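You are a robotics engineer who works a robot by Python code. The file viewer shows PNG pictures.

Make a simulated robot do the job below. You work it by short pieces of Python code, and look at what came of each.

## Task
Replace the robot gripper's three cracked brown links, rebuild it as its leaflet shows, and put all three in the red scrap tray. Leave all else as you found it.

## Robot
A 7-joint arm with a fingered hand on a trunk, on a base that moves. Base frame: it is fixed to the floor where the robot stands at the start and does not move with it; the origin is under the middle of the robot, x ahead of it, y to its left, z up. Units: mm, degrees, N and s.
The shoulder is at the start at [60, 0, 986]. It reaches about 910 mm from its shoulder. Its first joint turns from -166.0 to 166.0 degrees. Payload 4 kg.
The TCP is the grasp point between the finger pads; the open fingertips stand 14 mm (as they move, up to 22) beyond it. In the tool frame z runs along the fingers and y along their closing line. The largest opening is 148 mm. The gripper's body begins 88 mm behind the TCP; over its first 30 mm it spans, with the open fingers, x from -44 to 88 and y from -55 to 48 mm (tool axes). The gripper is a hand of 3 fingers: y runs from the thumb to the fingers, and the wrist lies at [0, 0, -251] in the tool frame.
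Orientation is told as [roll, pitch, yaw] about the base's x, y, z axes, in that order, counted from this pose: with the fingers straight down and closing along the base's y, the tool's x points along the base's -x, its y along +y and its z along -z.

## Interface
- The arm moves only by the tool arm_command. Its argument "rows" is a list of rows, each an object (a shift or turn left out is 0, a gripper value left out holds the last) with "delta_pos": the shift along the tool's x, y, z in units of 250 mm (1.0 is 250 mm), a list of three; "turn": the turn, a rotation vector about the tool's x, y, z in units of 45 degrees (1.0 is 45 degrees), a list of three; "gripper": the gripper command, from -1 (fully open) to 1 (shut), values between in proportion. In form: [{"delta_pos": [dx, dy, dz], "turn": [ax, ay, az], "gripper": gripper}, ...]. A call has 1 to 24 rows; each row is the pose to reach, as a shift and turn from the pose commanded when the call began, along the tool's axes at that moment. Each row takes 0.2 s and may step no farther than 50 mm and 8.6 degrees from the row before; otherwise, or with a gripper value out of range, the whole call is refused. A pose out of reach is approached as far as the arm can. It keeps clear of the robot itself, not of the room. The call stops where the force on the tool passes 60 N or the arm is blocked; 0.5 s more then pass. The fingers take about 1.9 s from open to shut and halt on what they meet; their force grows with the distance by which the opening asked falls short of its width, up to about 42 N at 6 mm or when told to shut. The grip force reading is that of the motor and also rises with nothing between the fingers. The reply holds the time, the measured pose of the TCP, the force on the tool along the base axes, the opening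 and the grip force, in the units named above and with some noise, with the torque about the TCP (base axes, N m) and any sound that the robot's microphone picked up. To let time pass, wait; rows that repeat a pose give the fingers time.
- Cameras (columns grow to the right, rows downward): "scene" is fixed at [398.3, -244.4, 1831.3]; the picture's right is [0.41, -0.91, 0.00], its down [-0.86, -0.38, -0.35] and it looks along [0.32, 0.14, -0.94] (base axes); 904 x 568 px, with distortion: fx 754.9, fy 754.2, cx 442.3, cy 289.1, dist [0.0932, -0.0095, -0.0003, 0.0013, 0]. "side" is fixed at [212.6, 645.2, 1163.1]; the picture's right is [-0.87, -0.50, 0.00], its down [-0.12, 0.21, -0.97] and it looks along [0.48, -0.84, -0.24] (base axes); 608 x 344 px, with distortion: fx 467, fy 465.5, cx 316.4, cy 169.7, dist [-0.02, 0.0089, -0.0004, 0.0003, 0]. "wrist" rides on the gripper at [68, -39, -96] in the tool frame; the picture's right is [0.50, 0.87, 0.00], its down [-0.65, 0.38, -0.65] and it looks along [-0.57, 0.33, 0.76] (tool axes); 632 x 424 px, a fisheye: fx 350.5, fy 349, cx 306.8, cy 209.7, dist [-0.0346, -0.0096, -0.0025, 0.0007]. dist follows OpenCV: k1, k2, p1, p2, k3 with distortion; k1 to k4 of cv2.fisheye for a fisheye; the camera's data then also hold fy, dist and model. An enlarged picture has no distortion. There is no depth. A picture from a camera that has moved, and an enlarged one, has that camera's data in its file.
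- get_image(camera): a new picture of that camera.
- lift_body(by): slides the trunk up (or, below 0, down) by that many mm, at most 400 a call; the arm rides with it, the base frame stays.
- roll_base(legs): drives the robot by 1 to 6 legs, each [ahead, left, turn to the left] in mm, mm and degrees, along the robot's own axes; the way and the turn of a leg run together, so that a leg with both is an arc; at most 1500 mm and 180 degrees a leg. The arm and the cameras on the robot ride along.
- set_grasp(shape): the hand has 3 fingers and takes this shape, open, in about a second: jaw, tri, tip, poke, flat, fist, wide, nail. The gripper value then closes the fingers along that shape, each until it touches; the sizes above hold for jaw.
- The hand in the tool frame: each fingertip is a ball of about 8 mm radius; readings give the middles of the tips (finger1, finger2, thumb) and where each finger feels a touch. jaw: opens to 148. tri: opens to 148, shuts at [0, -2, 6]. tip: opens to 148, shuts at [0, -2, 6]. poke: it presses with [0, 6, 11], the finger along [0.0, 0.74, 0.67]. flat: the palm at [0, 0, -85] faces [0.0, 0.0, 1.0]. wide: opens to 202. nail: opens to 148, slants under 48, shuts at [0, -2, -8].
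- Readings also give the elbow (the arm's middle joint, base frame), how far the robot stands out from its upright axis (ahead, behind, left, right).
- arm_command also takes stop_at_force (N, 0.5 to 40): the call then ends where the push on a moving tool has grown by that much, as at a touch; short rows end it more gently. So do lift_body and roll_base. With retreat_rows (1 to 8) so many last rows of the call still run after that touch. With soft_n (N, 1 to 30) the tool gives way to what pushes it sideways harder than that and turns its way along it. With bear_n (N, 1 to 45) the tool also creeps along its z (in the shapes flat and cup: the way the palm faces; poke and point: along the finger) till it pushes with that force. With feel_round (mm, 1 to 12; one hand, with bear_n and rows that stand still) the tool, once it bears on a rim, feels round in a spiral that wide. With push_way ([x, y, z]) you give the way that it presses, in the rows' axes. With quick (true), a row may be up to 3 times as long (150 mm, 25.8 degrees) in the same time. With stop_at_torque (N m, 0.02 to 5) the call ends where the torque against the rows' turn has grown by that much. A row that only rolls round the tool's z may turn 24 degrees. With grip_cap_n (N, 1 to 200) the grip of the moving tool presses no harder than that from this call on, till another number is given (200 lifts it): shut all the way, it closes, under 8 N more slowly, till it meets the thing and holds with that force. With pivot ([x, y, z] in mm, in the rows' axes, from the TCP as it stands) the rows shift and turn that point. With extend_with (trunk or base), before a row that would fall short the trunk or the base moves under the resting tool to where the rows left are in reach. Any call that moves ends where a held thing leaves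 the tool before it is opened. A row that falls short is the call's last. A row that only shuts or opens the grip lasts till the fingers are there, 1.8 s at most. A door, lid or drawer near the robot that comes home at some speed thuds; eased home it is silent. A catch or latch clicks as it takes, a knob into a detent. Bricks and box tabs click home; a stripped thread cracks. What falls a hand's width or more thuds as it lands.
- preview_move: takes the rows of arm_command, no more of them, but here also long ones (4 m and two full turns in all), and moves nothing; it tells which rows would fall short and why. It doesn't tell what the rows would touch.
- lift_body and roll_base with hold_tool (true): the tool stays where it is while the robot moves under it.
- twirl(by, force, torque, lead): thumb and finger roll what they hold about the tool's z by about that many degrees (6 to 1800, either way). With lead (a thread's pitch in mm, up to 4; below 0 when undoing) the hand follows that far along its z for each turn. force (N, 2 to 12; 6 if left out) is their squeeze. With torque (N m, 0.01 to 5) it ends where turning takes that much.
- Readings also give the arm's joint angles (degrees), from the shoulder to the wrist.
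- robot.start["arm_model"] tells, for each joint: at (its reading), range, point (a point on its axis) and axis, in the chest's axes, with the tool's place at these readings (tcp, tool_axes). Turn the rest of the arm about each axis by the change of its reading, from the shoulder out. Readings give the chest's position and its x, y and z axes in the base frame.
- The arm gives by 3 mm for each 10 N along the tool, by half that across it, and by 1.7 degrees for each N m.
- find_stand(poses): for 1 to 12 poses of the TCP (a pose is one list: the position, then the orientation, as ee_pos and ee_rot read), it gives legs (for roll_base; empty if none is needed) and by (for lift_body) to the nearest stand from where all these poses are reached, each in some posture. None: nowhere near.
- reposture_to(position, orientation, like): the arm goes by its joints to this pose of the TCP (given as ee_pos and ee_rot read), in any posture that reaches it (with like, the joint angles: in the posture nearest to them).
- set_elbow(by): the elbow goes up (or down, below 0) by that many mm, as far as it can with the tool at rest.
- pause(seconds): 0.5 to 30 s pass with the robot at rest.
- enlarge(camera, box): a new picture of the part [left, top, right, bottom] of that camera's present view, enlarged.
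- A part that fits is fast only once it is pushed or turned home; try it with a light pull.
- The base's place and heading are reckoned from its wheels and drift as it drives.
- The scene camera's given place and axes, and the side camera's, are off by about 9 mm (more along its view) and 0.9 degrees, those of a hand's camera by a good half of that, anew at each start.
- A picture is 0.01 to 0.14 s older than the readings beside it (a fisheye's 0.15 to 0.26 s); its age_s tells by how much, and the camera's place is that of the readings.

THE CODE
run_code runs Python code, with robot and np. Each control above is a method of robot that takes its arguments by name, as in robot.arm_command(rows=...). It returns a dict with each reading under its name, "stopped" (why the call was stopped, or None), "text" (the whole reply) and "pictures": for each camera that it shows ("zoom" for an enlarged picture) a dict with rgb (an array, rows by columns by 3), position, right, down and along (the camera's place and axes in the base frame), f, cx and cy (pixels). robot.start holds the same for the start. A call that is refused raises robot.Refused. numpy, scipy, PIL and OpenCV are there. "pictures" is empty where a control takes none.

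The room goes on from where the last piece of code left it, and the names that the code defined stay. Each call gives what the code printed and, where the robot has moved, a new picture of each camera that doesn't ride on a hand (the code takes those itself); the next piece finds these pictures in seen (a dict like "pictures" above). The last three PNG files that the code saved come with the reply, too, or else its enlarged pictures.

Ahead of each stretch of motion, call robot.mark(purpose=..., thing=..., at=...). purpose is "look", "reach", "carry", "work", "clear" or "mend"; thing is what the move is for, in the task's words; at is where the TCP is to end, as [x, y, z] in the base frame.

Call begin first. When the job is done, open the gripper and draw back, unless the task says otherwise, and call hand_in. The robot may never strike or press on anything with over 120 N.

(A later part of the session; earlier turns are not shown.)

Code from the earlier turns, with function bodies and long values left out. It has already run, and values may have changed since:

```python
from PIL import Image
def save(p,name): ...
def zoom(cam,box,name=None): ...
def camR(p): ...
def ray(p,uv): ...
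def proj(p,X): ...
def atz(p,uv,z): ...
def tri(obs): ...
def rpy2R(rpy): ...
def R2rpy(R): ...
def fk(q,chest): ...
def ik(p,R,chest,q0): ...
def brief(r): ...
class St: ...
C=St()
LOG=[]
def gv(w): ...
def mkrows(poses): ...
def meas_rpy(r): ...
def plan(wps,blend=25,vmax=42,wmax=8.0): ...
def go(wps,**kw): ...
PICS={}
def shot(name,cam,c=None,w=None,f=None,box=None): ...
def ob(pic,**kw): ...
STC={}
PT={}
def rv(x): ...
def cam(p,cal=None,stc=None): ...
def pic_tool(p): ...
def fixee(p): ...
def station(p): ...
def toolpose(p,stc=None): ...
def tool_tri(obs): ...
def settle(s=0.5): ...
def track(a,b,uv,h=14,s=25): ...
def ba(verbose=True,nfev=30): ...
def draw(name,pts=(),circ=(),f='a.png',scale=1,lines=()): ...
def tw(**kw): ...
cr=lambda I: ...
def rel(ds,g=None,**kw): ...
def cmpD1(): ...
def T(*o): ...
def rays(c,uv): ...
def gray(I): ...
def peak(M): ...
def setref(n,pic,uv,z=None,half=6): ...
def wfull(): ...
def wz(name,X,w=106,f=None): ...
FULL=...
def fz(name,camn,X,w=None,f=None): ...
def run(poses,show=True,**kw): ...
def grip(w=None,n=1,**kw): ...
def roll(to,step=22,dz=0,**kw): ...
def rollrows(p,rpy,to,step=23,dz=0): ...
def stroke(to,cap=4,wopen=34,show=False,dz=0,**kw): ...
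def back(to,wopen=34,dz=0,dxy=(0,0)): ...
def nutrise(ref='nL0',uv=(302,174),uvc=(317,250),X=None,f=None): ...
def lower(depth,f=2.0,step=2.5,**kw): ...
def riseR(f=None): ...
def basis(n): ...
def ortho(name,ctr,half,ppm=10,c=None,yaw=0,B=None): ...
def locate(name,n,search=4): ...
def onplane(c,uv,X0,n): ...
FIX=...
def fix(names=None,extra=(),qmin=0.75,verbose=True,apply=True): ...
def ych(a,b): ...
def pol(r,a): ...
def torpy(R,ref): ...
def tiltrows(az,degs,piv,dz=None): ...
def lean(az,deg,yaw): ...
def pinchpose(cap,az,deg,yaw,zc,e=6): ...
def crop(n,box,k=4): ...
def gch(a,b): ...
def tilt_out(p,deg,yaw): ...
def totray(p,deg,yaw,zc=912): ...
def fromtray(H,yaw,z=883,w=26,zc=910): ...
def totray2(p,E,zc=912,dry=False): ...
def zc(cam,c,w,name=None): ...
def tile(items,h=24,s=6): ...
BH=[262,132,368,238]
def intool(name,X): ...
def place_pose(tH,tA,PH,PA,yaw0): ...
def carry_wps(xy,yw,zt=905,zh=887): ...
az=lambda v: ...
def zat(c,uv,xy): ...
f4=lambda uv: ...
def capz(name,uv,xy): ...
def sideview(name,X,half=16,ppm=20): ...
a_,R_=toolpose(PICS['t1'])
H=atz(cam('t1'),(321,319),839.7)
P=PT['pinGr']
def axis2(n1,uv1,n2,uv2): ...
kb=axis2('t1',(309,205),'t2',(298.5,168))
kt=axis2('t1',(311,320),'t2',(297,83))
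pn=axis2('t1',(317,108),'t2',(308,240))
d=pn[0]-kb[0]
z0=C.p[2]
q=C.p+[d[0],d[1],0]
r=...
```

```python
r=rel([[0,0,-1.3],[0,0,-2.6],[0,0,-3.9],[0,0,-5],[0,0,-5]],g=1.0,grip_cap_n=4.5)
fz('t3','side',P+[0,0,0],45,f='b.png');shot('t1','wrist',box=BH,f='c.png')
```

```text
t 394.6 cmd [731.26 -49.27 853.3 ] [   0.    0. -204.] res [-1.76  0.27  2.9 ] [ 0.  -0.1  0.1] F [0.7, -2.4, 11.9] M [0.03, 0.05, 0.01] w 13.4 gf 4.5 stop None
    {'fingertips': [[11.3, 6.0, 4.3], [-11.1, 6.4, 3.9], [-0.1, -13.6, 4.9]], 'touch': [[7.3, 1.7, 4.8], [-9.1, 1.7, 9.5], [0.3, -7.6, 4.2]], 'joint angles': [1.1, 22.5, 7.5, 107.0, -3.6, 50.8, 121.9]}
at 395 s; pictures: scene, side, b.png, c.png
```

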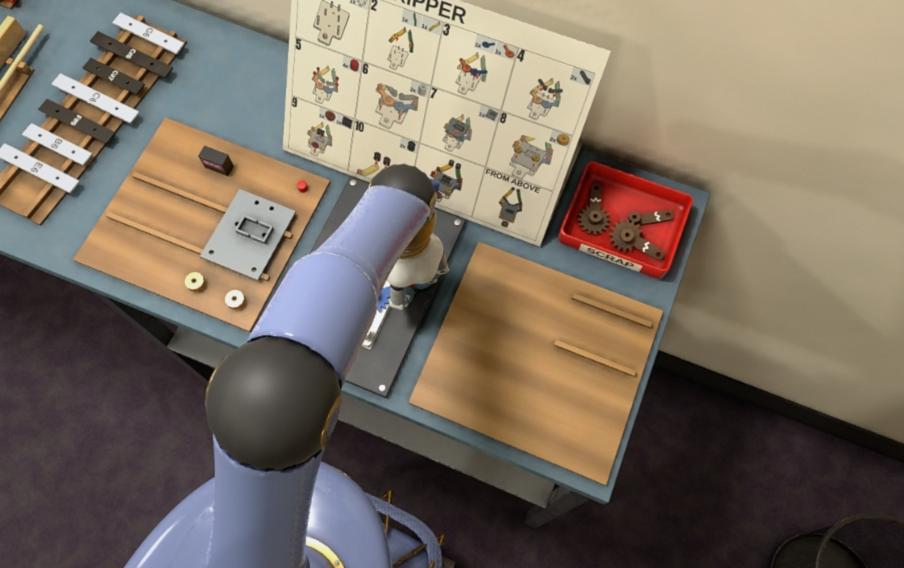

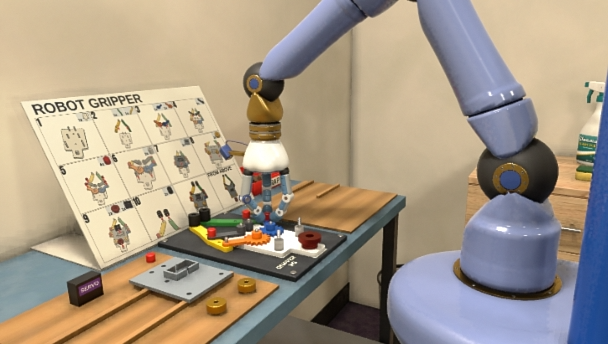

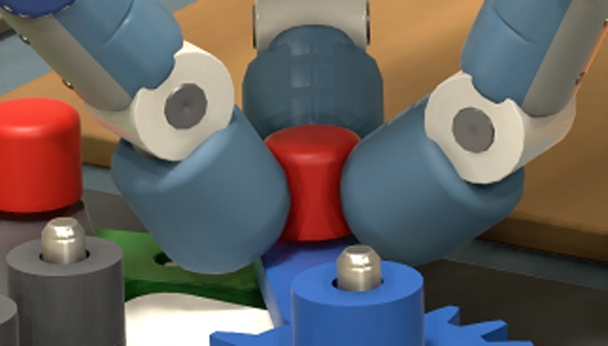

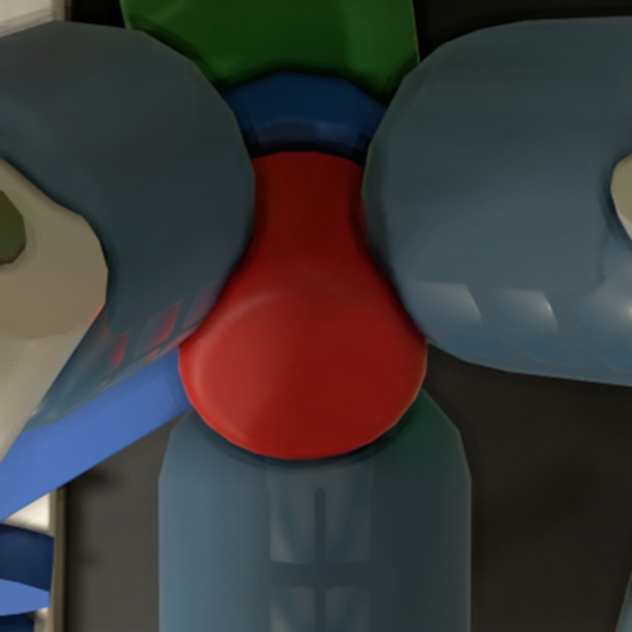

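```python
E=C.rpy.copy();K=np.array([730.9,-49.1,0])
r=run([(C.p+[0,0,3.5],E,gv(21))],show=False,grip_cap_n=4);print(r.get('heard'),r['gripper_width'],r['wrist_force'])
r=run([(K+[0,0,860],E,None),(K+[0,0,866],E,None),(K+[0,0,874],E,None),(K+[0,0,880],E,None)],show=False);print(r.get('heard'))
r=run([(K+[0,0,880],E,1.0)],show=False);print(r.get('heard'),r['gripper_width'])
fz('t2','side',P+[0,0,5],45,f='a.png')
r=run([(K+[0,0,z_],E,None) for z_ in (877,874,871,868,866,866)])
fz('t3','side',P+[0,0,5],45,f='b.png')
```

```text
None 16.1 [-0.7, -0.1, 3.1]
None
None 0.0
t 399.2 cmd [730.9 -49.1 866. ] [   0.    0. -204.] res [-1.5 -0.7  5.8] [-0.1  0.1  0.2] F [-1.1, -0.1, 19.2] M [0.0, 0.03, 0.03] w 0.0 gf 4.0 stop None
    {'fingertips': [[6.5, 4.0, 5.9], [-6.2, 3.6, 6.2], [0.2, -5.9, 6.3]], 'touch': [[3.4, 2.5, 10.9], [-4.3, 2.3, 11.7], [0.5, -4.4, 11.2]], 'joint angles': [2.7, 21.2, 9.6, 106.0, -4.2, 53.1, 122.6], 'heard': 'snap'}
at 399 s; pictures: scene, side, a.png, b.png
```

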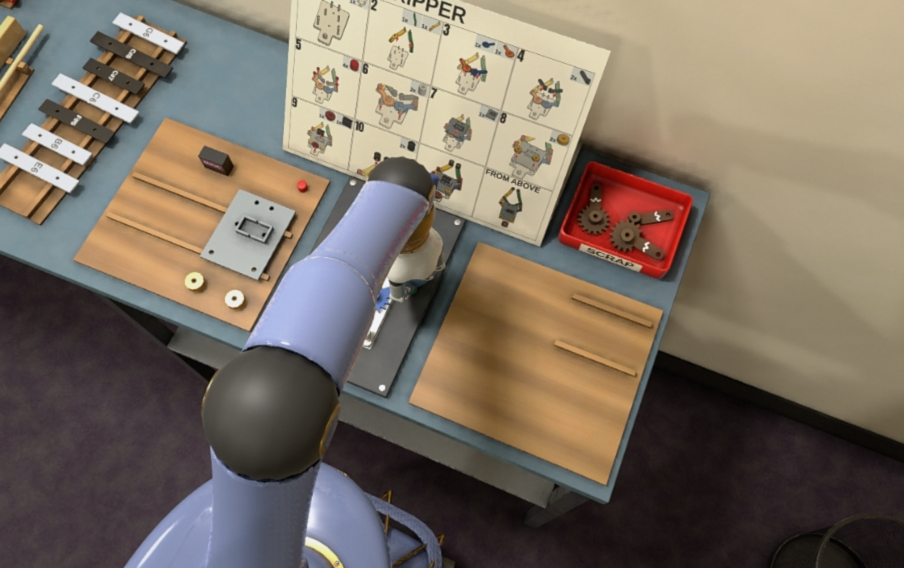

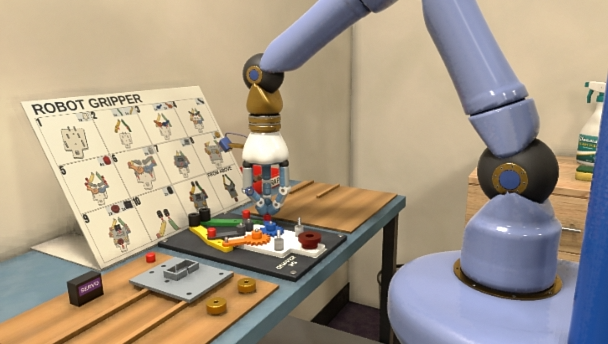

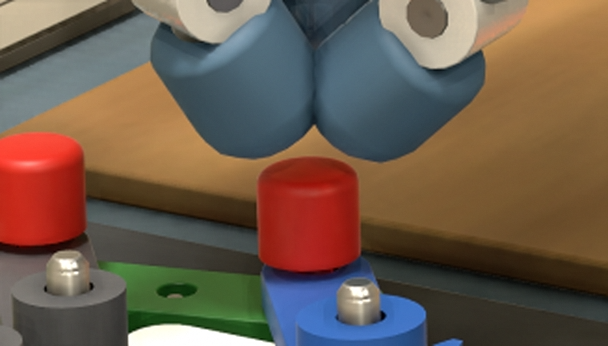

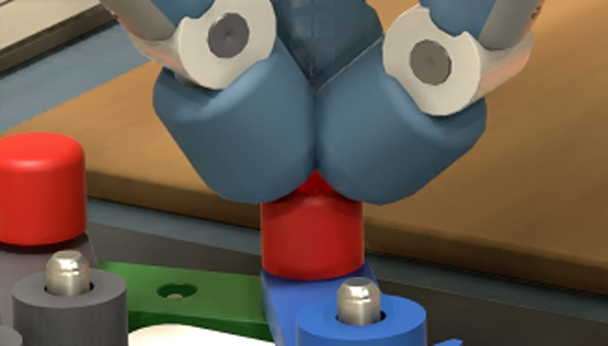

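```python
shot('t4','side',proj(cam(FULL['side']),np.array([751,-43,850.])),45,f='b.png')
Xf=np.array([772.2,-37.8,852.]);Xr=np.array([730.5,-49.2,852.])
Image.fromarray(np.vstack([np.hstack([sideview('cg0',Xf,12),sideview('t4',Xf,12),sideview('t2',Xf,12)]),np.hstack([sideview('cg0',Xr,12),sideview('t4',Xr,12),sideview('t2',Xr,12)])])).save('a.png')
```

```text
at 399 s; pictures: b.png, a.png
```

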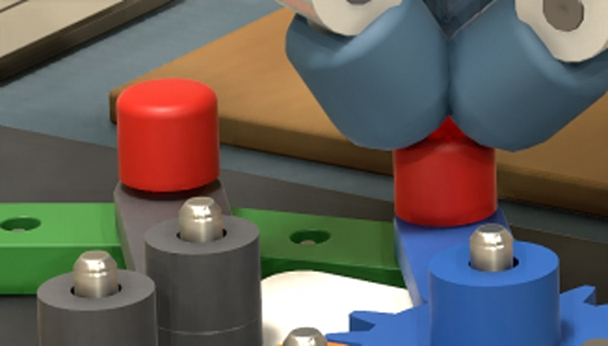

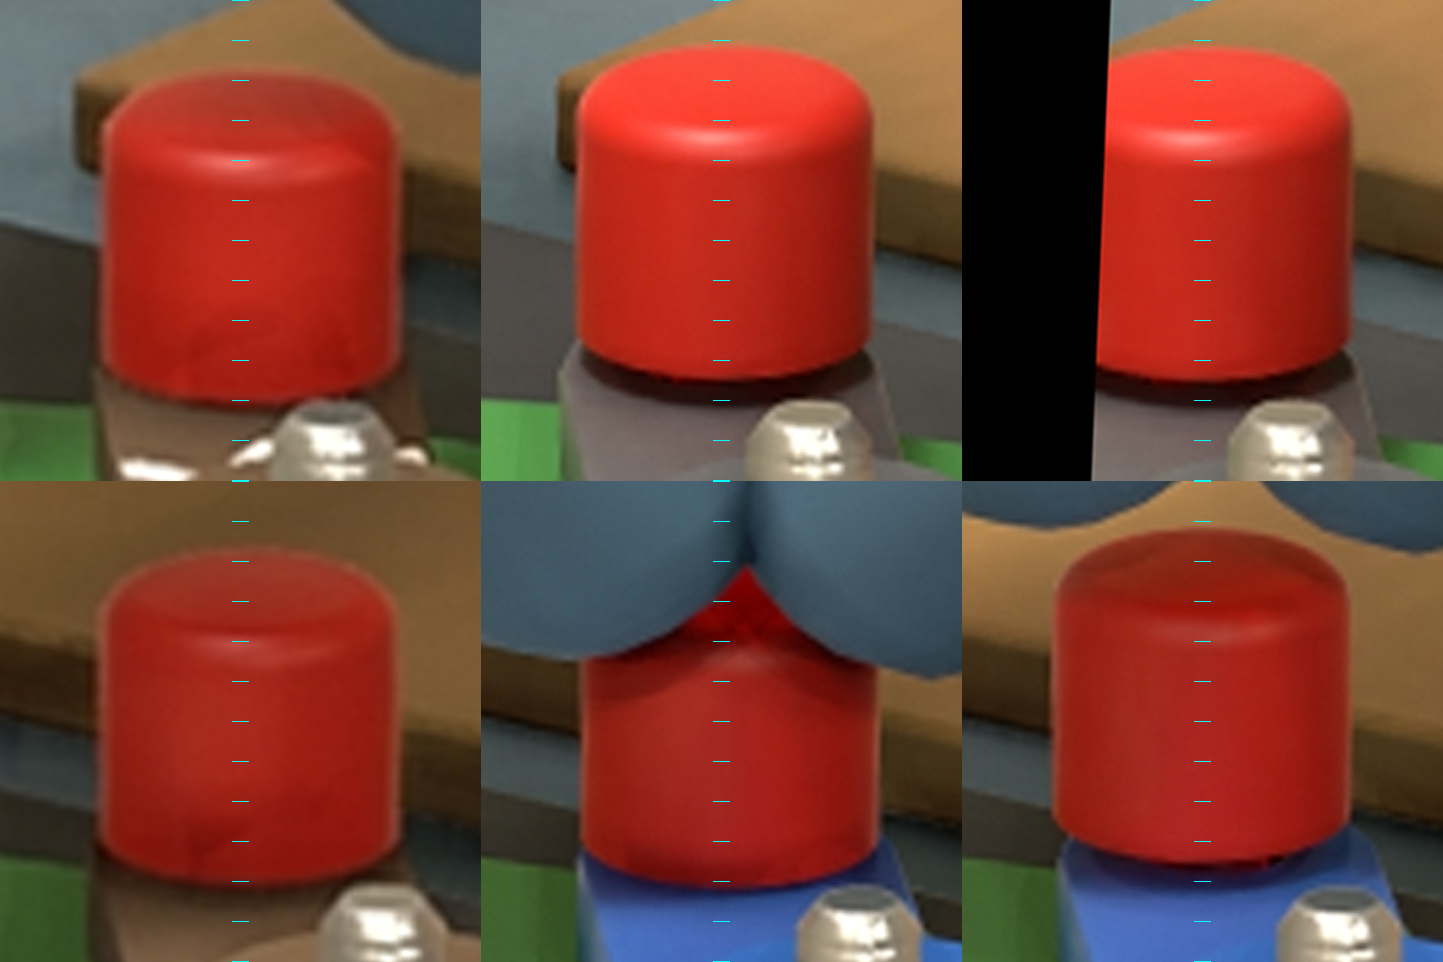

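```python
for l in LOG:
    if isinstance(l.get('r'),dict) and 150<l['r']['time_s']<250:
        q=l['r'];print(q['time_s'],l['cmd'].round(1),l['rpy'].round(0),'F',q['wrist_force'],'w',q['gripper_width'],q['gripper_force'],'STOP' if q['stopped'] else '',q.get('heard') or '')
```

```text
153.7 [640.3 -23.7 882.4] [  0.   0. 120.] F [0.4, -0.2, 0.1] w 22.0 3.2  
154.7 [640.3 -23.7 886.4] [  0.   0. 120.] F [-0.9, 0.5, -0.5] w 22.2 3.6  
158.5 [612. 165. 849.] [ 0.  0. 30.] F [0.1, 0.7, 0.6] w 22.2 3.4  
159.9 [612.  165.  842.1] [ 0.  0. 30.] F [-0.4, 0.7, 0.5] w 22.1 3.0 STOP 
161.1 [612.  165.  842.1] [ 0.  0. 30.] F [-0.2, 0.3, 0.1] w 34.7 0.1  
164.2 [690.7  11.9 892. ] [  0.   0. -29.] F [-0.1, -0.4, 0.8] w 116.7 0.0  
164.7 [690.7  11.9 892. ] [  0.   0. -29.] F [-0.2, 0.2, -0.7] w 120.1 0.0  
166.3 [690.7  11.9 866.7] [  0.   0. -29.] F [0.1, 0.0, 0.1] w 120.1 0.1  
168.1 [690.7  11.9 866.7] [  0.   0. -29.] F [1.4, 1.1, 0.4] w 104.2 4.1  
169.4 [691.   12.2 872.7] [  0.   0. -29.] F [1.2, 1.1, -1.4] w 104.1 4.2  
170.7 [691.3  12.5 884.7] [  0.   0. -29.] F [0.5, 0.9, -0.7] w 102.8 3.9  
173.5 [714.5 200.  850. ] [  0.   0. -29.] F [-0.4, 0.4, -1.3] w 102.1 3.8  
174.9 [714.5 200.  843.3] [  0.   0. -29.] F [0.1, -1.0, 0.2] w 101.9 4.3 STOP 
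176.2 [714.5 200.  843.3] [  0.   0. -29.] F [0.6, 0.1, -0.7] w 116.4 0.1  
178.9 [726.1  74.9 882. ] [0. 0. 0.] F [0.2, -0.1, 0.9] w 27.7 0.1  
179.4 [726.1  74.9 882. ] [0. 0. 0.] F [0.0, 0.1, 0.6] w 26.3 0.0  
181.0 [726.1  75.1 861.2] [0. 0. 0.] F [1.0, 0.3, 0.3] w 25.1 0.1  
182.3 [726.1  75.1 861.2] [0. 0. 0.] F [-0.6, -1.1, 0.3] w 11.0 4.3  
183.2 [726.1  75.1 864.2] [0. 0. 0.] F [0.2, -1.8, -0.8] w 10.6 4.5  
183.7 [726.1  74.6 863.2] [0. 0. 0.] F [2.1, -0.7, -1.7] w 11.3 7.1  
185.3 [726.1  74.6 863.2] [ 0.  0. 40.] F [-0.7, -0.9, -1.0] w 10.2 6.9  
186.3 [726.1  74.6 859.4] [ 0.  0. 40.] F [0.0, -0.8, 3.4] w 10.0 4.5  
187.6 [726.1  74.6 859.4] [ 0.  0. 40.] F [0.2, -0.2, 2.1] w 21.5 0.0  
189.1 [723.6  71.8 861.5] [ 0.  0. 62.] F [0.2, 0.6, -0.5] w 22.5 0.1  
190.8 [723.6  71.8 857.9] [ 0.  0. 62.] F [-0.4, -0.7, 5.6] w 21.9 0.1 STOP 
192.2 [723.6  71.8 857.9] [ 0.  0. 62.] F [-0.2, 1.0, 0.2] w 13.3 8.6  
194.1 [722.9  71.4 856.9] [-4. -7. 62.] F [-0.8, -1.8, 3.5] w 12.3 9.9  
196.2 [722.2  70.9 857.2] [ -9. -16.  63.] F [-2.4, -1.8, -0.1] w 11.3 11.7  
197.9 [717.   64.8 858. ] [ -9. -16.  63.] F [3.6, 5.1, 0.0] w 10.3 13.6  
199.9 [724.3  73.2 858.6] [ 0.  0. 62.] F [-3.2, -2.9, 0.9] w 8.7 3.9  
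201.4 [724.3  73.2 858.6] [ 0.  0. 62.] F [1.1, 0.0, 2.5] w 23.7 0.1  
202.8 [722.   73.1 859.4] [ 3.  5. 66.] F [0.6, -0.1, -0.5] w 23.5 0.0  
204.2 [722.   73.1 859.4] [ 3.  5. 66.] F [-0.1, -0.6, 0.4] w 14.1 6.8  
206.3 [718.8  70.8 856.4] [ -7. -12.  67.] F [2.9, -0.3, 0.9] w 13.0 9.9  
207.9 [723.   73.6 865. ] [ 0.  0. 66.] F [0.3, 1.0, -0.5] w 30.8 0.1  
210.5 [714.5  67.5 880. ] [-2.  3.  5.] F [0.2, -0.5, 0.3] w 47.0 0.0  
211.0 [714.5  67.5 880. ] [-2.  3.  5.] F [0.1, 0.6, -0.2] w 47.0 0.0  
212.3 [714.6  68.5 861.4] [-2.  3.  1.] F [-1.4, 0.1, -0.6] w 47.0 0.0  
215.4 [714.6  68.5 861.4] [-2.  3.  1.] F [2.1, 1.9, -0.2] w 5.6 7.5  
216.9 [714.   68.1 857.4] [ 2. -3.  1.] F [-2.4, 11.8, 4.4] w 1.5 20.5  pop, pop
218.0 [714.   68.1 857.4] [ 2. -3.  1.] F [-1.0, 11.2, 6.4] w 0.2 8.3  
221.3 [715.   69.  861.5] [0. 0. 1.] F [0.1, 0.1, 0.1] w 46.9 0.0  
223.2 [724.   74.9 862. ] [0. 0. 0.] F [0.0, 0.1, 0.6] w 24.0 0.0  
224.4 [724.   74.9 862. ] [0. 0. 0.] F [0.1, -1.2, 0.4] w 10.5 2.5  
225.3 [724.   74.9 866. ] [0. 0. 0.] F [-0.8, -1.1, -0.4] w 10.1 2.8  
228.0 [808. 165. 848.] [0. 0. 0.] F [0.4, 0.5, 0.4] w 10.0 3.1  
229.3 [808.  165.  841.2] [0. 0. 0.] F [0.0, 0.0, 1.0] w 9.9 3.2 STOP 
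230.8 [808.  165.  841.2] [0. 0. 0.] F [-0.4, -0.4, -0.4] w 28.4 3.1  
233.2 [771.3 -38.2 882. ] [ 0.  0. 15.] F [-0.2, 0.2, -0.2] w 24.2 0.1  
233.7 [771.3 -38.2 882. ] [ 0.  0. 15.] F [0.1, -0.2, 0.4] w 24.2 0.1  
235.4 [771.3 -38.2 861.5] [ 0.  0. 15.] F [-0.1, -0.7, -0.7] w 23.7 0.0  
236.5 [771.3 -38.2 861.5] [ 0.  0. 15.] F [0.3, 0.0, 0.5] w 9.2 2.7  
237.8 [769.1 -31.5 860.1] [ 0.  0. 15.] F [1.1, -6.0, 4.5] w 7.4 2.9  
239.1 [767.6 -26.7 860.4] [ 0.  0. 15.] F [3.7, -9.9, 4.4] w 9.9 3.0  
240.4 [766.4 -22.9 862.4] [ 0.  0. 15.] F [6.1, -10.0, 4.2] w 8.9 2.9  
241.5 [766.2 -21.9 865.8] [ 0.  0. 15.] F [1.3, -9.0, 0.5] w 9.0 3.3  pop, pop
243.3 [771.  -37.4 862.3] [ 0.  0. 15.] F [-0.1, -0.1, 0.0] w 24.1 0.0  
244.8 [771.9 -37.3 862. ] [ 0.  0. 15.] F [0.4, -0.1, 0.0] w 12.1 3.1  
245.9 [771.9 -37.3 867.5] [ 0.  0. 15.] F [0.9, 0.3, 0.6] w 10.0 2.8  
248.1 [ 758. -140.  848.] [ 0.  0. 15.] F [0.2, -0.7, 0.1] w 9.9 3.3  
249.5 [ 758.  -140.   841.4] [ 0.  0. 15.] F [0.5, -0.8, 1.2] w 9.8 2.9 STOP
at 399 s; pictures: none, as the robot has not moved
```

```python
robot.mark(purpose='work',thing='check the red cap with a light pull',at=[730.9,-49.1,864])
K=np.array([731.0,-49.0,0])
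r=run([(K+[0,0,871],E,None),(K+[0,0,876.5],E,None),(K+[0,0,876.5],E,gv(22))],show=False);print(r.get('heard'),r['gripper_width'])
r=run([(K+[0,0,872],E,None),(K+[0,0,866],E,None),(K+[0,0,862.5],E,None),(K+[0,0,862],E,None)],stop_at_force=4,show=False);print(r['stopped'],r['ee_pos'])
if not r['stopped']:
    r=grip(None,n=2,grip_cap_n=3.5)
    shot('p0','side',proj(cam(FULL['side']),np.array([745,-44,850.])),45,f='a.png')
    r=rel([[0,0,1.2],[0,0,2.4]],stop_at_force=3)
    shot('p1','side',proj(cam(FULL['side']),np.array([745,-44,850.])),45,f='b.png')
```

```text
None 21.8
None [729.4, -49.6, 861.4]
t 402.9 cmd [731. -49. 862.] [   0.    0. -204.] res [-1.5 -0.5 -0.6] [-0.1 -0.2  0.2] F [1.0, 0.2, 0.0] M [0.03, 0.01, 0.03] w 11.7 gf 2.9 stop None
    {'mean force': [0.07, 0.31, 0.18], 'fingertips': [[11.9, 6.2, 5.4], [-11.0, 6.6, 5.8], [0.2, -14.1, 6.2]], 'touch': [[7.1, 4.1, 5.9], [-5.8, 3.2, 5.7], [0.6, -8.4, 6.7]], 'joint angles': [2.6, 22.1, 9.2, 106.8, -4.3, 51.6, 122.5]}
t 403.5 cmd [731.  -49.  864.4] [   0.    0. -204.] res [-1.3  0.6 -0.4] [-0.1 -0.2  0.2] F [0.0, 0.4, -0.7] M [-0.01, -0.01, 0.0] w 11.8 gf 2.9 stop None
    {'fingertips': [[11.9, 6.2, 5.4], [-11.0, 6.6, 5.8], [0.2, -14.1, 6.2]], 'touch': [[7.3, 3.9, 5.8], [-6.7, 2.7, 6.4], [0.6, -8.3, 5.6]], 'joint angles': [2.5, 22.0, 9.3, 106.7, -4.3, 51.8, 122.5]}
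at 404 s; pictures: scene, side, a.png, b.png
```

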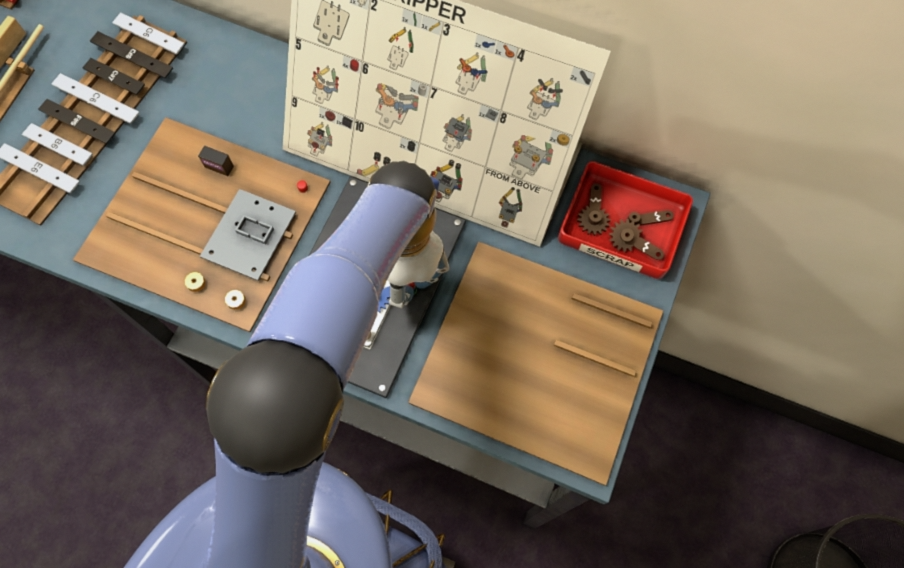

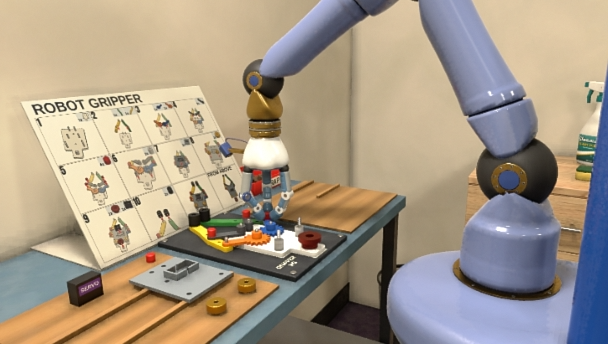

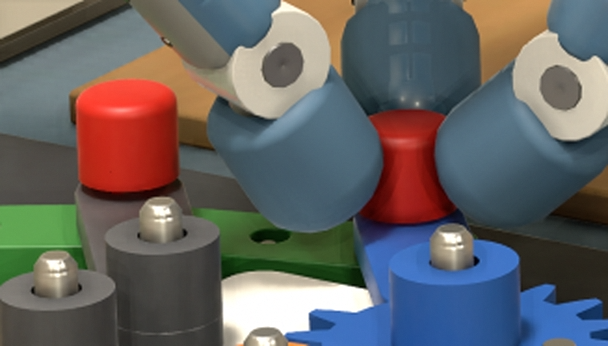

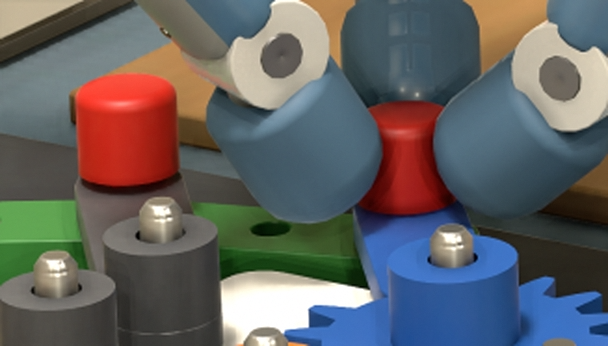

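```python
r=rel([[0,0,-1.4],[0,0,-2.8]],stop_at_force=4,show=False)
robot.mark(purpose='clear',thing='red cap on the green rear pin',at=[C.p[0],C.p[1],880])
r=grip(22,n=1,show=False)
P=np.array([772.1,-37.8,854.6])
robot.mark(purpose='mend',thing='red cap that stands proud on the green front pin',at=[P[0],P[1],862.5])
r=go([dict(p=[C.p[0],C.p[1],882],v=9,b=5),dict(p=[P[0],P[1],882],yaw=-225,w=23,b=5),dict(p=[P[0],P[1],863],v=7)])
settle();fix(names=FIX+['gh1','gh2','yh1','yh2'])
shot('t1','wrist',box=BH,f='a.png');shot('p0','side',proj(cam(FULL['side']),np.array([760,-40,850.])),60,f='b.png')
```

```text
t 407.4 cmd [772.1 -37.8 863. ] [   0.    0. -225.] res [-1.4  1.7 -0.8] [-0.1  0.3  0.1] F [-1.0, -0.7, 0.1] M [-0.01, 0.01, 0.01] w 22.1 gf 0.0 stop None
    {'fingertips': [[17.3, 9.6, 5.8], [-16.2, 9.7, 5.8], [-0.3, -19.1, 5.8]], 'joint angles': [-2.9, 27.8, 4.3, 97.0, -2.7, 55.0, 143.1]}
pause: pos [770.6, -36.0, 862.4] [-0.1, 0.3, 135.1] res [-1.5  1.8 -0.6] F [0.2, 0.5, 0.8] M [0.01, 0.0, -0.01] w 22.1 0.0 [[17.3, 9.6, 5.8], [-16.2, 9.7, 5.8], [-0.3, -19.1, 5.8]]
fix [770.64 -37.98 863.52] [ -0.12   0.38 135.13] sd [0.18 0.2  0.32] cmd [772.1 -37.8 863. ] [   0.    0. -225.] corr [ 0.21 -1.03  0.6   0.   -0.03 -0.01]
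    [('txtG', 0.97, 0.2), ('rRL', 0.8, 0.2), ('tipY', 0.81, 1.4), ('tipG', 0.84, 0.3), ('gh2', 0.76, 0.1)]
at 408 s; pictures: scene, side, a.png, b.png
```

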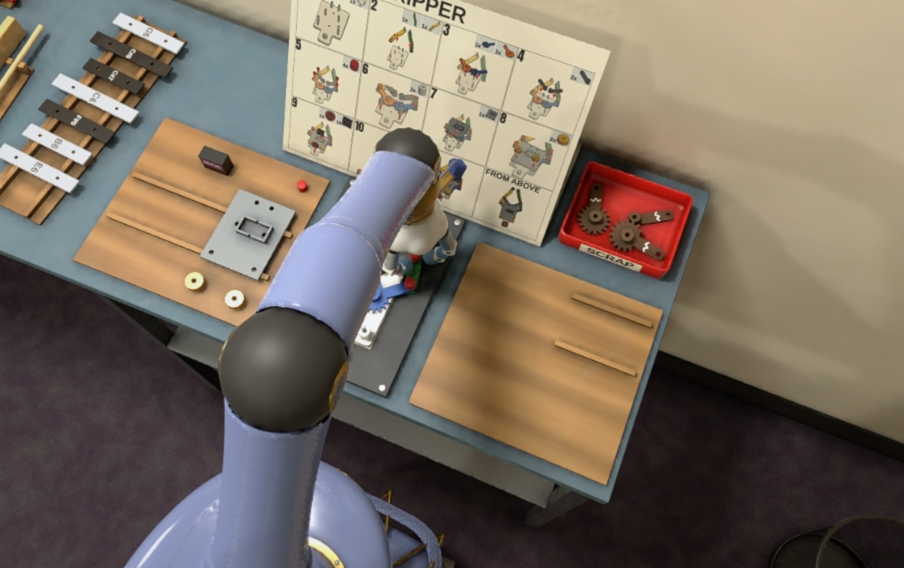

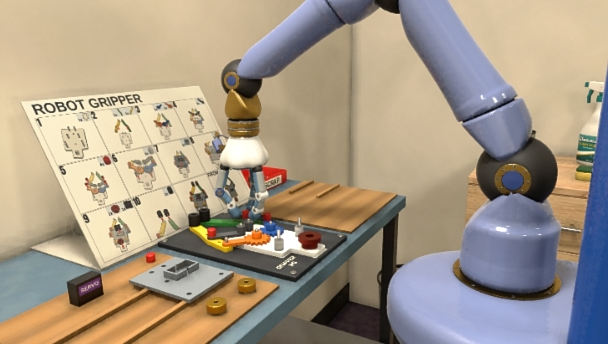

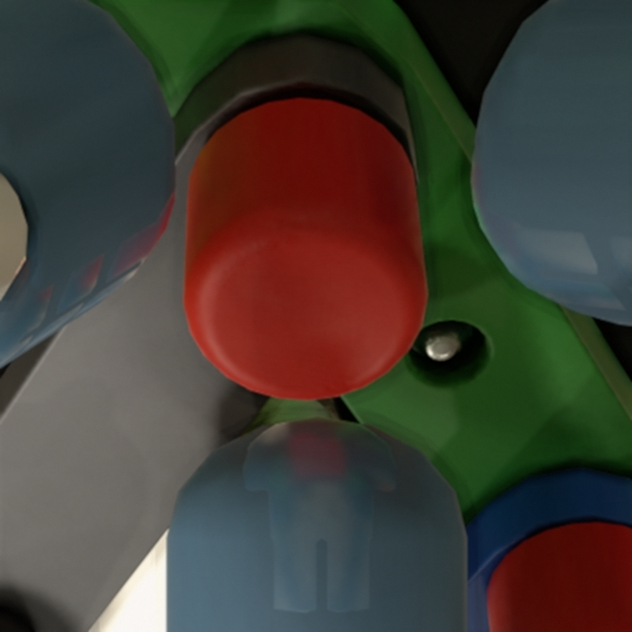

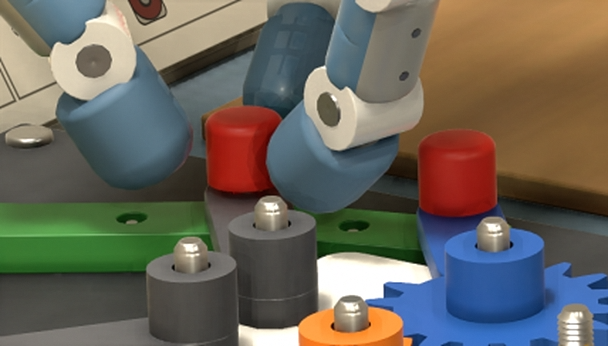

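```python
E=C.rpy.copy();K=np.array([772.0,-37.6,0])
r=run([(K+[0,0,862.5],E,1.0)]*3,grip_cap_n=4)
r=run([(K+[0,0,862.5],E+[0,0,6],None),(K+[0,0,863.5],E+[0,0,10],None),(K+[0,0,865],E+[0,0,12],None),(K+[0,0,866.5],E+[0,0,14],None),(K+[0,0,867.5],E+[0,0,15],None),(K+[0,0,867.5],E+[0,0,15],None),(K+[0,0,867.5],E+[0,0,15],None)])
shot('p1','side',proj(cam(FULL['side']),np.array([760,-40,850.])),60,f='b.png');fz('t5','side',np.array([740,10,850.]),150,f='a.png')
```

```text
t 408.9 cmd [772.  -37.6 862.5] [   0.    0. -225.] res [ 0.3  0.7 -1.6] [-0.1  0.3  0.1] F [0.2, 0.0, -0.9] M [0.01, 0.01, 0.01] w 11.0 gf 4.0 stop None
    {'mean force': [0.12, 0.36, 0.43], 'fingertips': [[12.4, 7.3, 6.2], [-11.4, 7.3, 5.4], [-0.2, -13.4, 5.7]], 'touch': [[7.7, 4.0, 4.5], [-6.1, 4.8, 6.6], [0.1, -7.2, 4.6]], 'joint angles': [-2.9, 28.1, 4.3, 96.9, -2.7, 54.9, 143.1]}
t 410.4 cmd [772.  -37.6 867.5] [   0.    0. -210.] res [-1.3  2.  -1.8] [ 0.   0.2 -0.2] F [0.0, 1.2, -2.1] M [0.03, -0.03, -0.01] w 11.1 gf 4.5 stop None
    {'mean force': [0.28, 0.33, -1.9], 'fingertips': [[11.2, 6.7, 6.1], [-11.3, 5.8, 6.5], [-0.2, -13.4, 5.7]], 'touch': [[6.3, 3.7, 5.9], [-7.7, 3.1, 6.2], [-0.3, -6.9, 6.0]], 'joint angles': [-0.8, 27.7, 7.1, 96.6, -4.2, 55.7, 129.7]}
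at 410 s; pictures: scene, side, b.png, a.png
```

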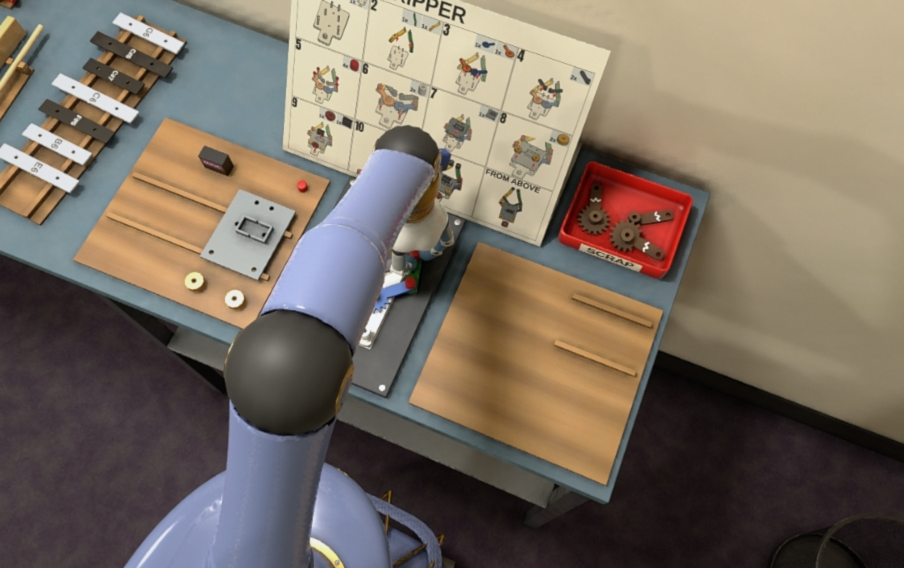

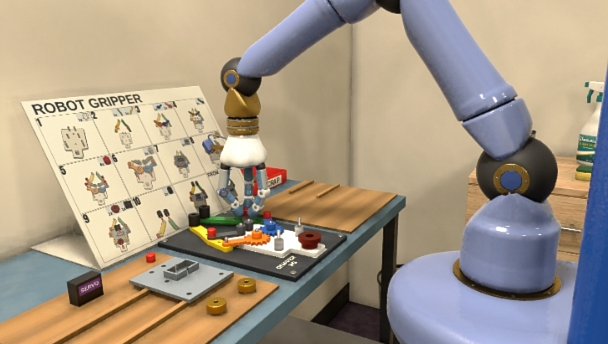

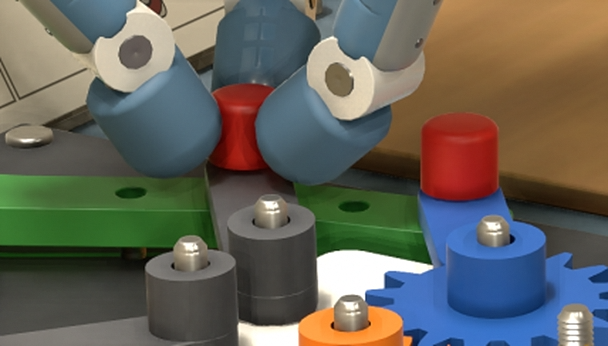

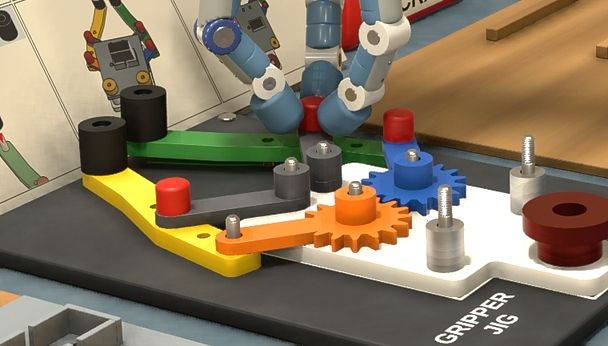

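```python
r=run([(K+[0,0,866],E+[0,0,10],None),(K+[0,0,864],E+[0,0,4],None),(K+[0,0,862],E,None),(K+[-0.8,3,861.5],E,None),(K+[-1.7,6.5,861.7],E,None),(K+[-2,7.5,863.5],E,None),(K+[-2,7.5,865.5],E,None),(K+[-2,7.5,865.5],E,None),(K+[-2,7.5,865.5],E,None)],grip_cap_n=3.5)
shot('p1','side',proj(cam(FULL['side']),np.array([760,-40,850.])),60,f='b.png');fz('t5','side',np.array([740,10,850.]),150,f='a.png')
```

```text
t 412.3 cmd [770.  -30.1 865.5] [   0.    0. -225.] res [-0.2 -2.  -1.5] [-0.2  0.3  0.1] F [0.5, -3.1, -0.2] M [0.0, 0.0, -0.04] w 11.0 gf 3.1 stop None
    {'mean force': [1.05, -2.9, -0.59], 'fingertips': [[15.0, 8.0, 6.1], [-10.3, 5.7, 4.8], [0.1, -11.4, 5.9]], 'touch': [[10.5, 3.9, 5.9], [-4.0, 3.6, 4.8], [1.8, -5.9, 4.7]], 'joint angles': [-4.3, 27.7, 3.6, 96.7, -2.3, 55.5, 143.7]}
at 412 s; pictures: scene, side, b.png, a.png
```

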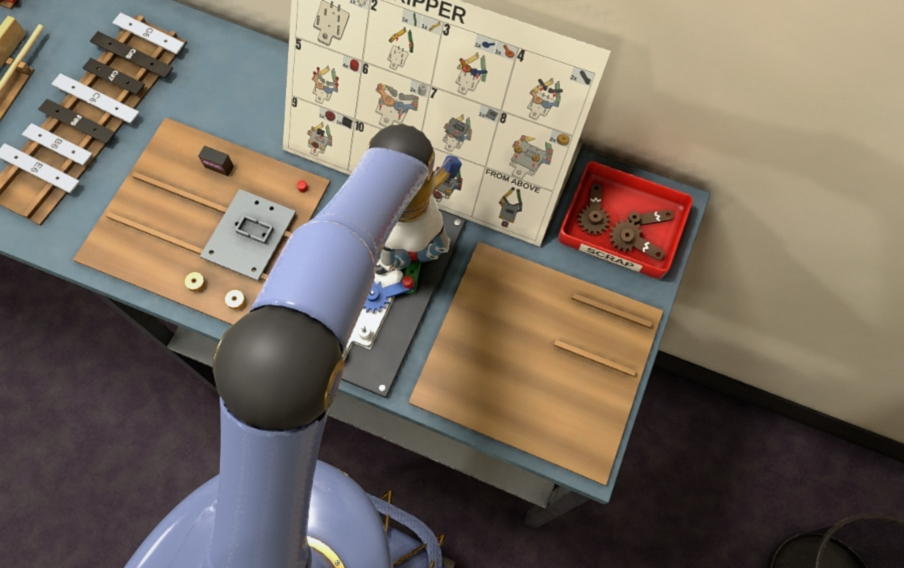

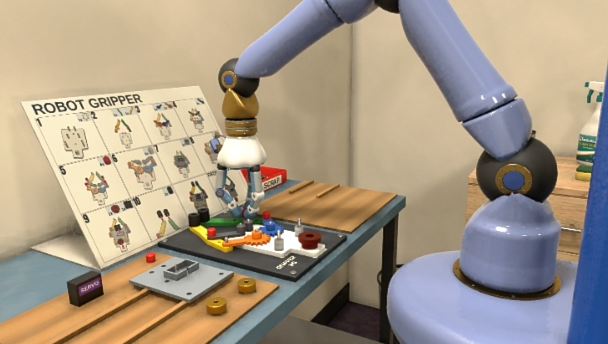

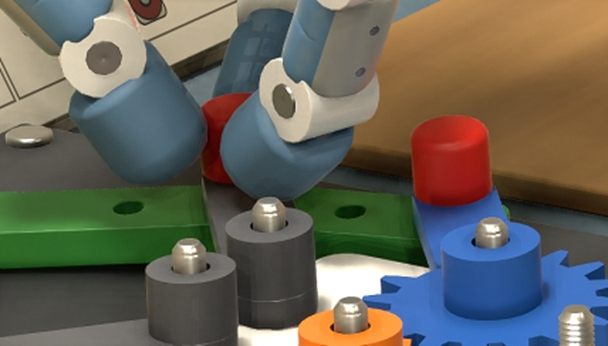

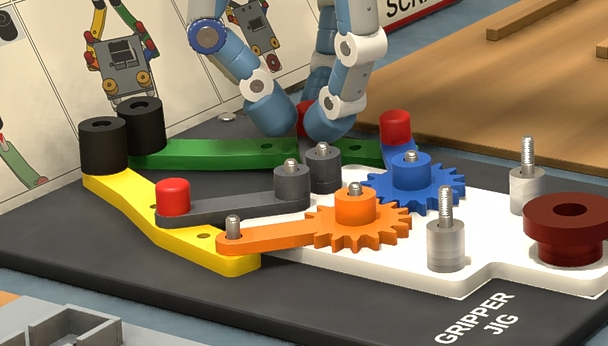

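```python
r=run([(K+[-2.6,9.5,865.7],E,None),(K+[-3.2,11.8,866],E,None),(K+[-3.2,11.8,866],E,None),(K+[-3.2,11.8,866],E,None)])
shot('p1','side',proj(cam(FULL['side']),np.array([760,-40,850.])),60,f='b.png');fz('t5','side',np.array([740,10,850.]),150,f='a.png')
```

```text
t 413.2 cmd [768.8 -25.8 866. ] [   0.    0. -225.] res [ 1.7 -1.8 -0.7] [-0.1  0.3  0.1] F [1.9, -5.7, 0.4] M [-0.02, 0.01, 0.05] w 11.1 gf 3.9 stop None
    {'mean force': [3.22, -5.57, -0.08], 'fingertips': [[16.4, 9.4, 7.1], [-9.6, 5.5, 5.2], [-0.4, -10.3, 5.4]], 'touch': [[12.0, 6.3, 6.2], [-1.9, 3.9, 5.8], [1.3, -3.8, 4.6]], 'joint angles': [-3.1, 27.6, 5.8, 96.8, -3.7, 55.5, 145.2]}
at 413 s; pictures: scene, side, b.png, a.png
```

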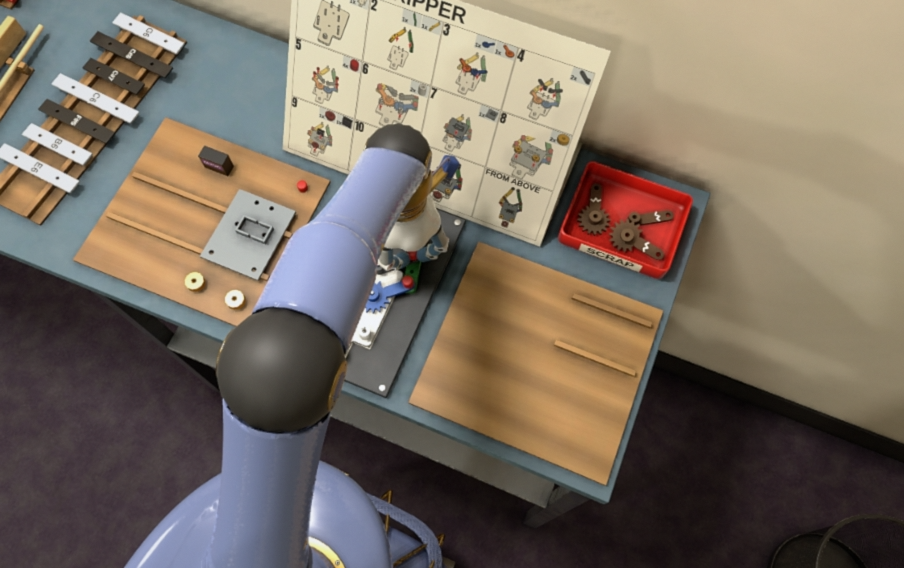

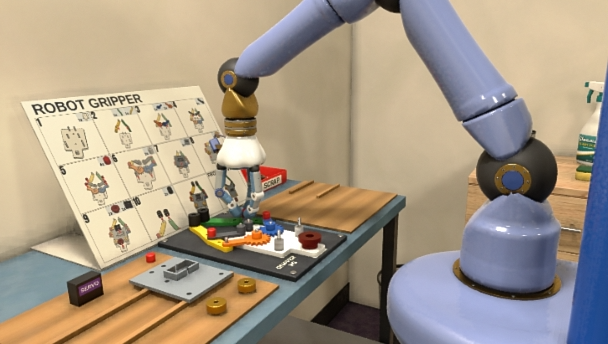

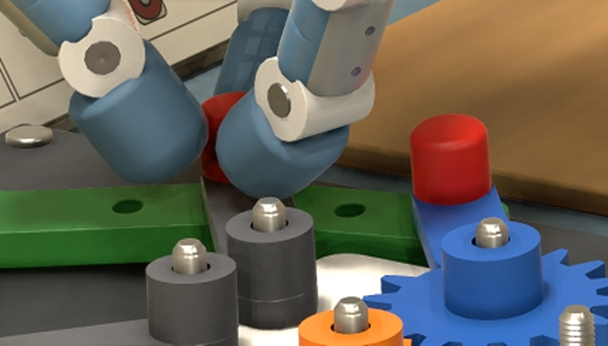

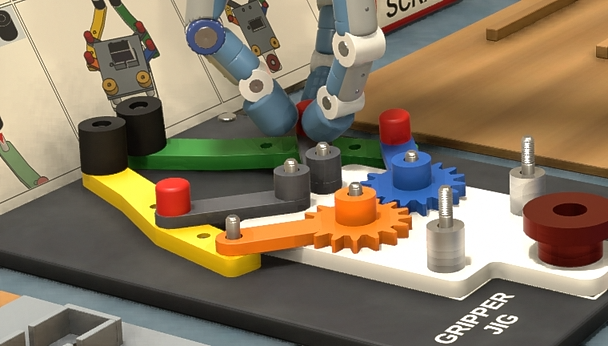

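```python
r=run([(K+[-3.3,12.2,867.5],E,None),(K+[-3.4,12.5,869],E,None),(K+[-3.4,12.5,869],E,None),(K+[-3.4,12.5,869],E,None)])
shot('p1','side',proj(cam(FULL['side']),np.array([760,-40,850.])),60,f='b.png');fz('t5','side',np.array([740,10,850.]),150,f='a.png')
```

```text
t 414.1 cmd [768.6 -25.1 869. ] [   0.    0. -225.] res [ 1.  -1.9 -1.5] [0.1 0.4 0.1] F [2.7, -5.1, -1.3] M [-0.02, 0.01, 0.04] w 11.4 gf 3.5 stop None
    {'mean force': [2.75, -5.49, -1.47], 'fingertips': [[16.7, 8.8, 7.2], [-9.0, 6.6, 4.7], [-0.4, -10.3, 5.4]], 'touch': [[11.7, 6.0, 5.6], [-2.6, 4.1, 3.7], [1.1, -5.1, 4.7]], 'joint angles': [-3.1, 27.4, 5.8, 96.7, -3.6, 55.8, 145.2]}
at 414 s; pictures: scene, side, b.png, a.png
```

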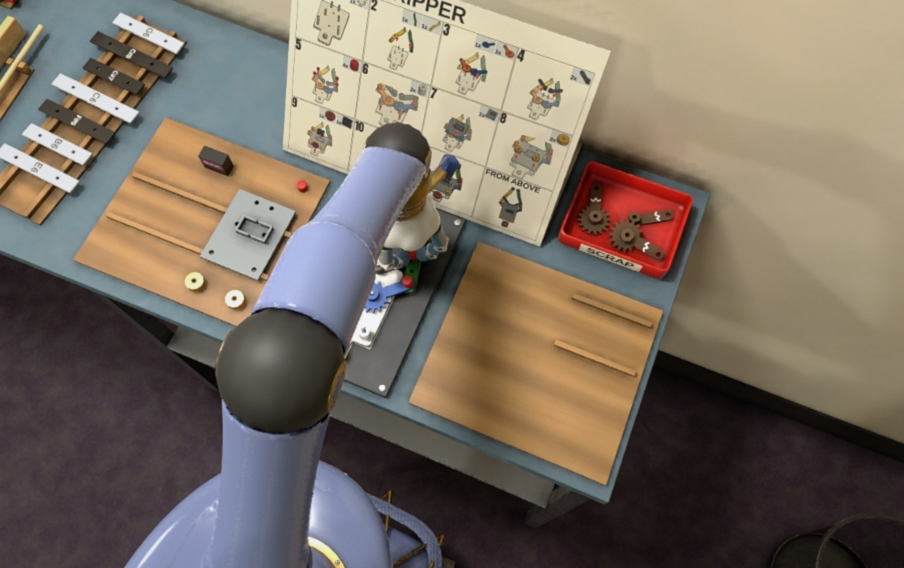

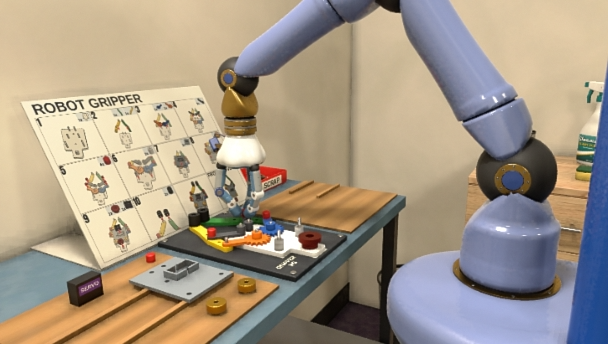

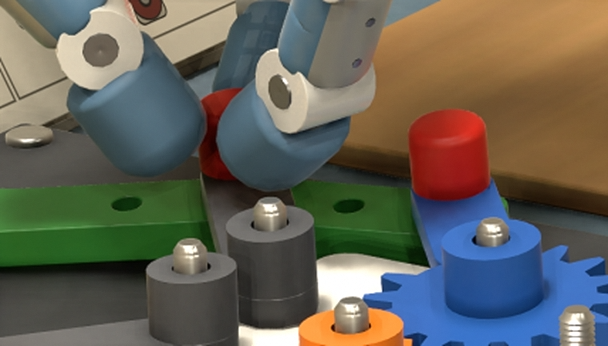

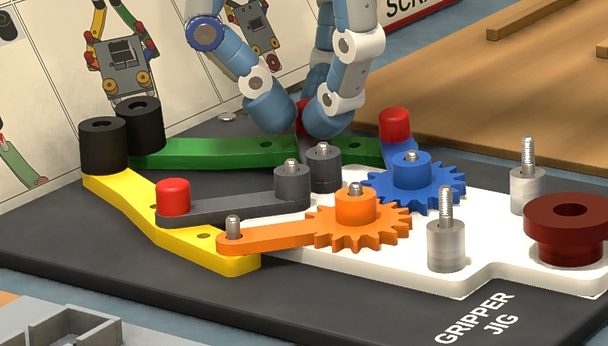

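```python
r=run([(K+[-4,14.5,868.7],E,None),(K+[-4.6,16.8,868.5],E,None),(K+[-4.6,16.8,868.5],E,None),(K+[-4.6,16.8,868.5],E,None)])
shot('p1','side',proj(cam(FULL['side']),np.array([760,-40,850.])),60,f='b.png');fz('t5','side',np.array([740,10,850.]),150,f='a.png')
```

```text
t 415.0 cmd [767.4 -20.8 868.5] [   0.    0. -225.] res [ 0.  -3.4 -0.2] [0.1 0.5 0. ] F [2.3, -6.5, 1.3] M [-0.1, -0.04, -0.02] w 10.0 gf 3.6 stop None
    {'mean force': [2.62, -7.39, 0.81], 'fingertips': [[18.8, 9.9, 8.4], [-7.9, 3.9, 3.5], [0.6, -10.2, 5.4]], 'touch': [[14.5, 7.0, 7.8], [-0.2, 2.3, 4.8], [3.2, -3.0, 5.7]], 'joint angles': [-3.6, 27.3, 5.8, 97.1, -3.7, 55.6, 145.8], 'heard': 'pop'}
at 415 s; pictures: scene, side, b.png, a.png
```

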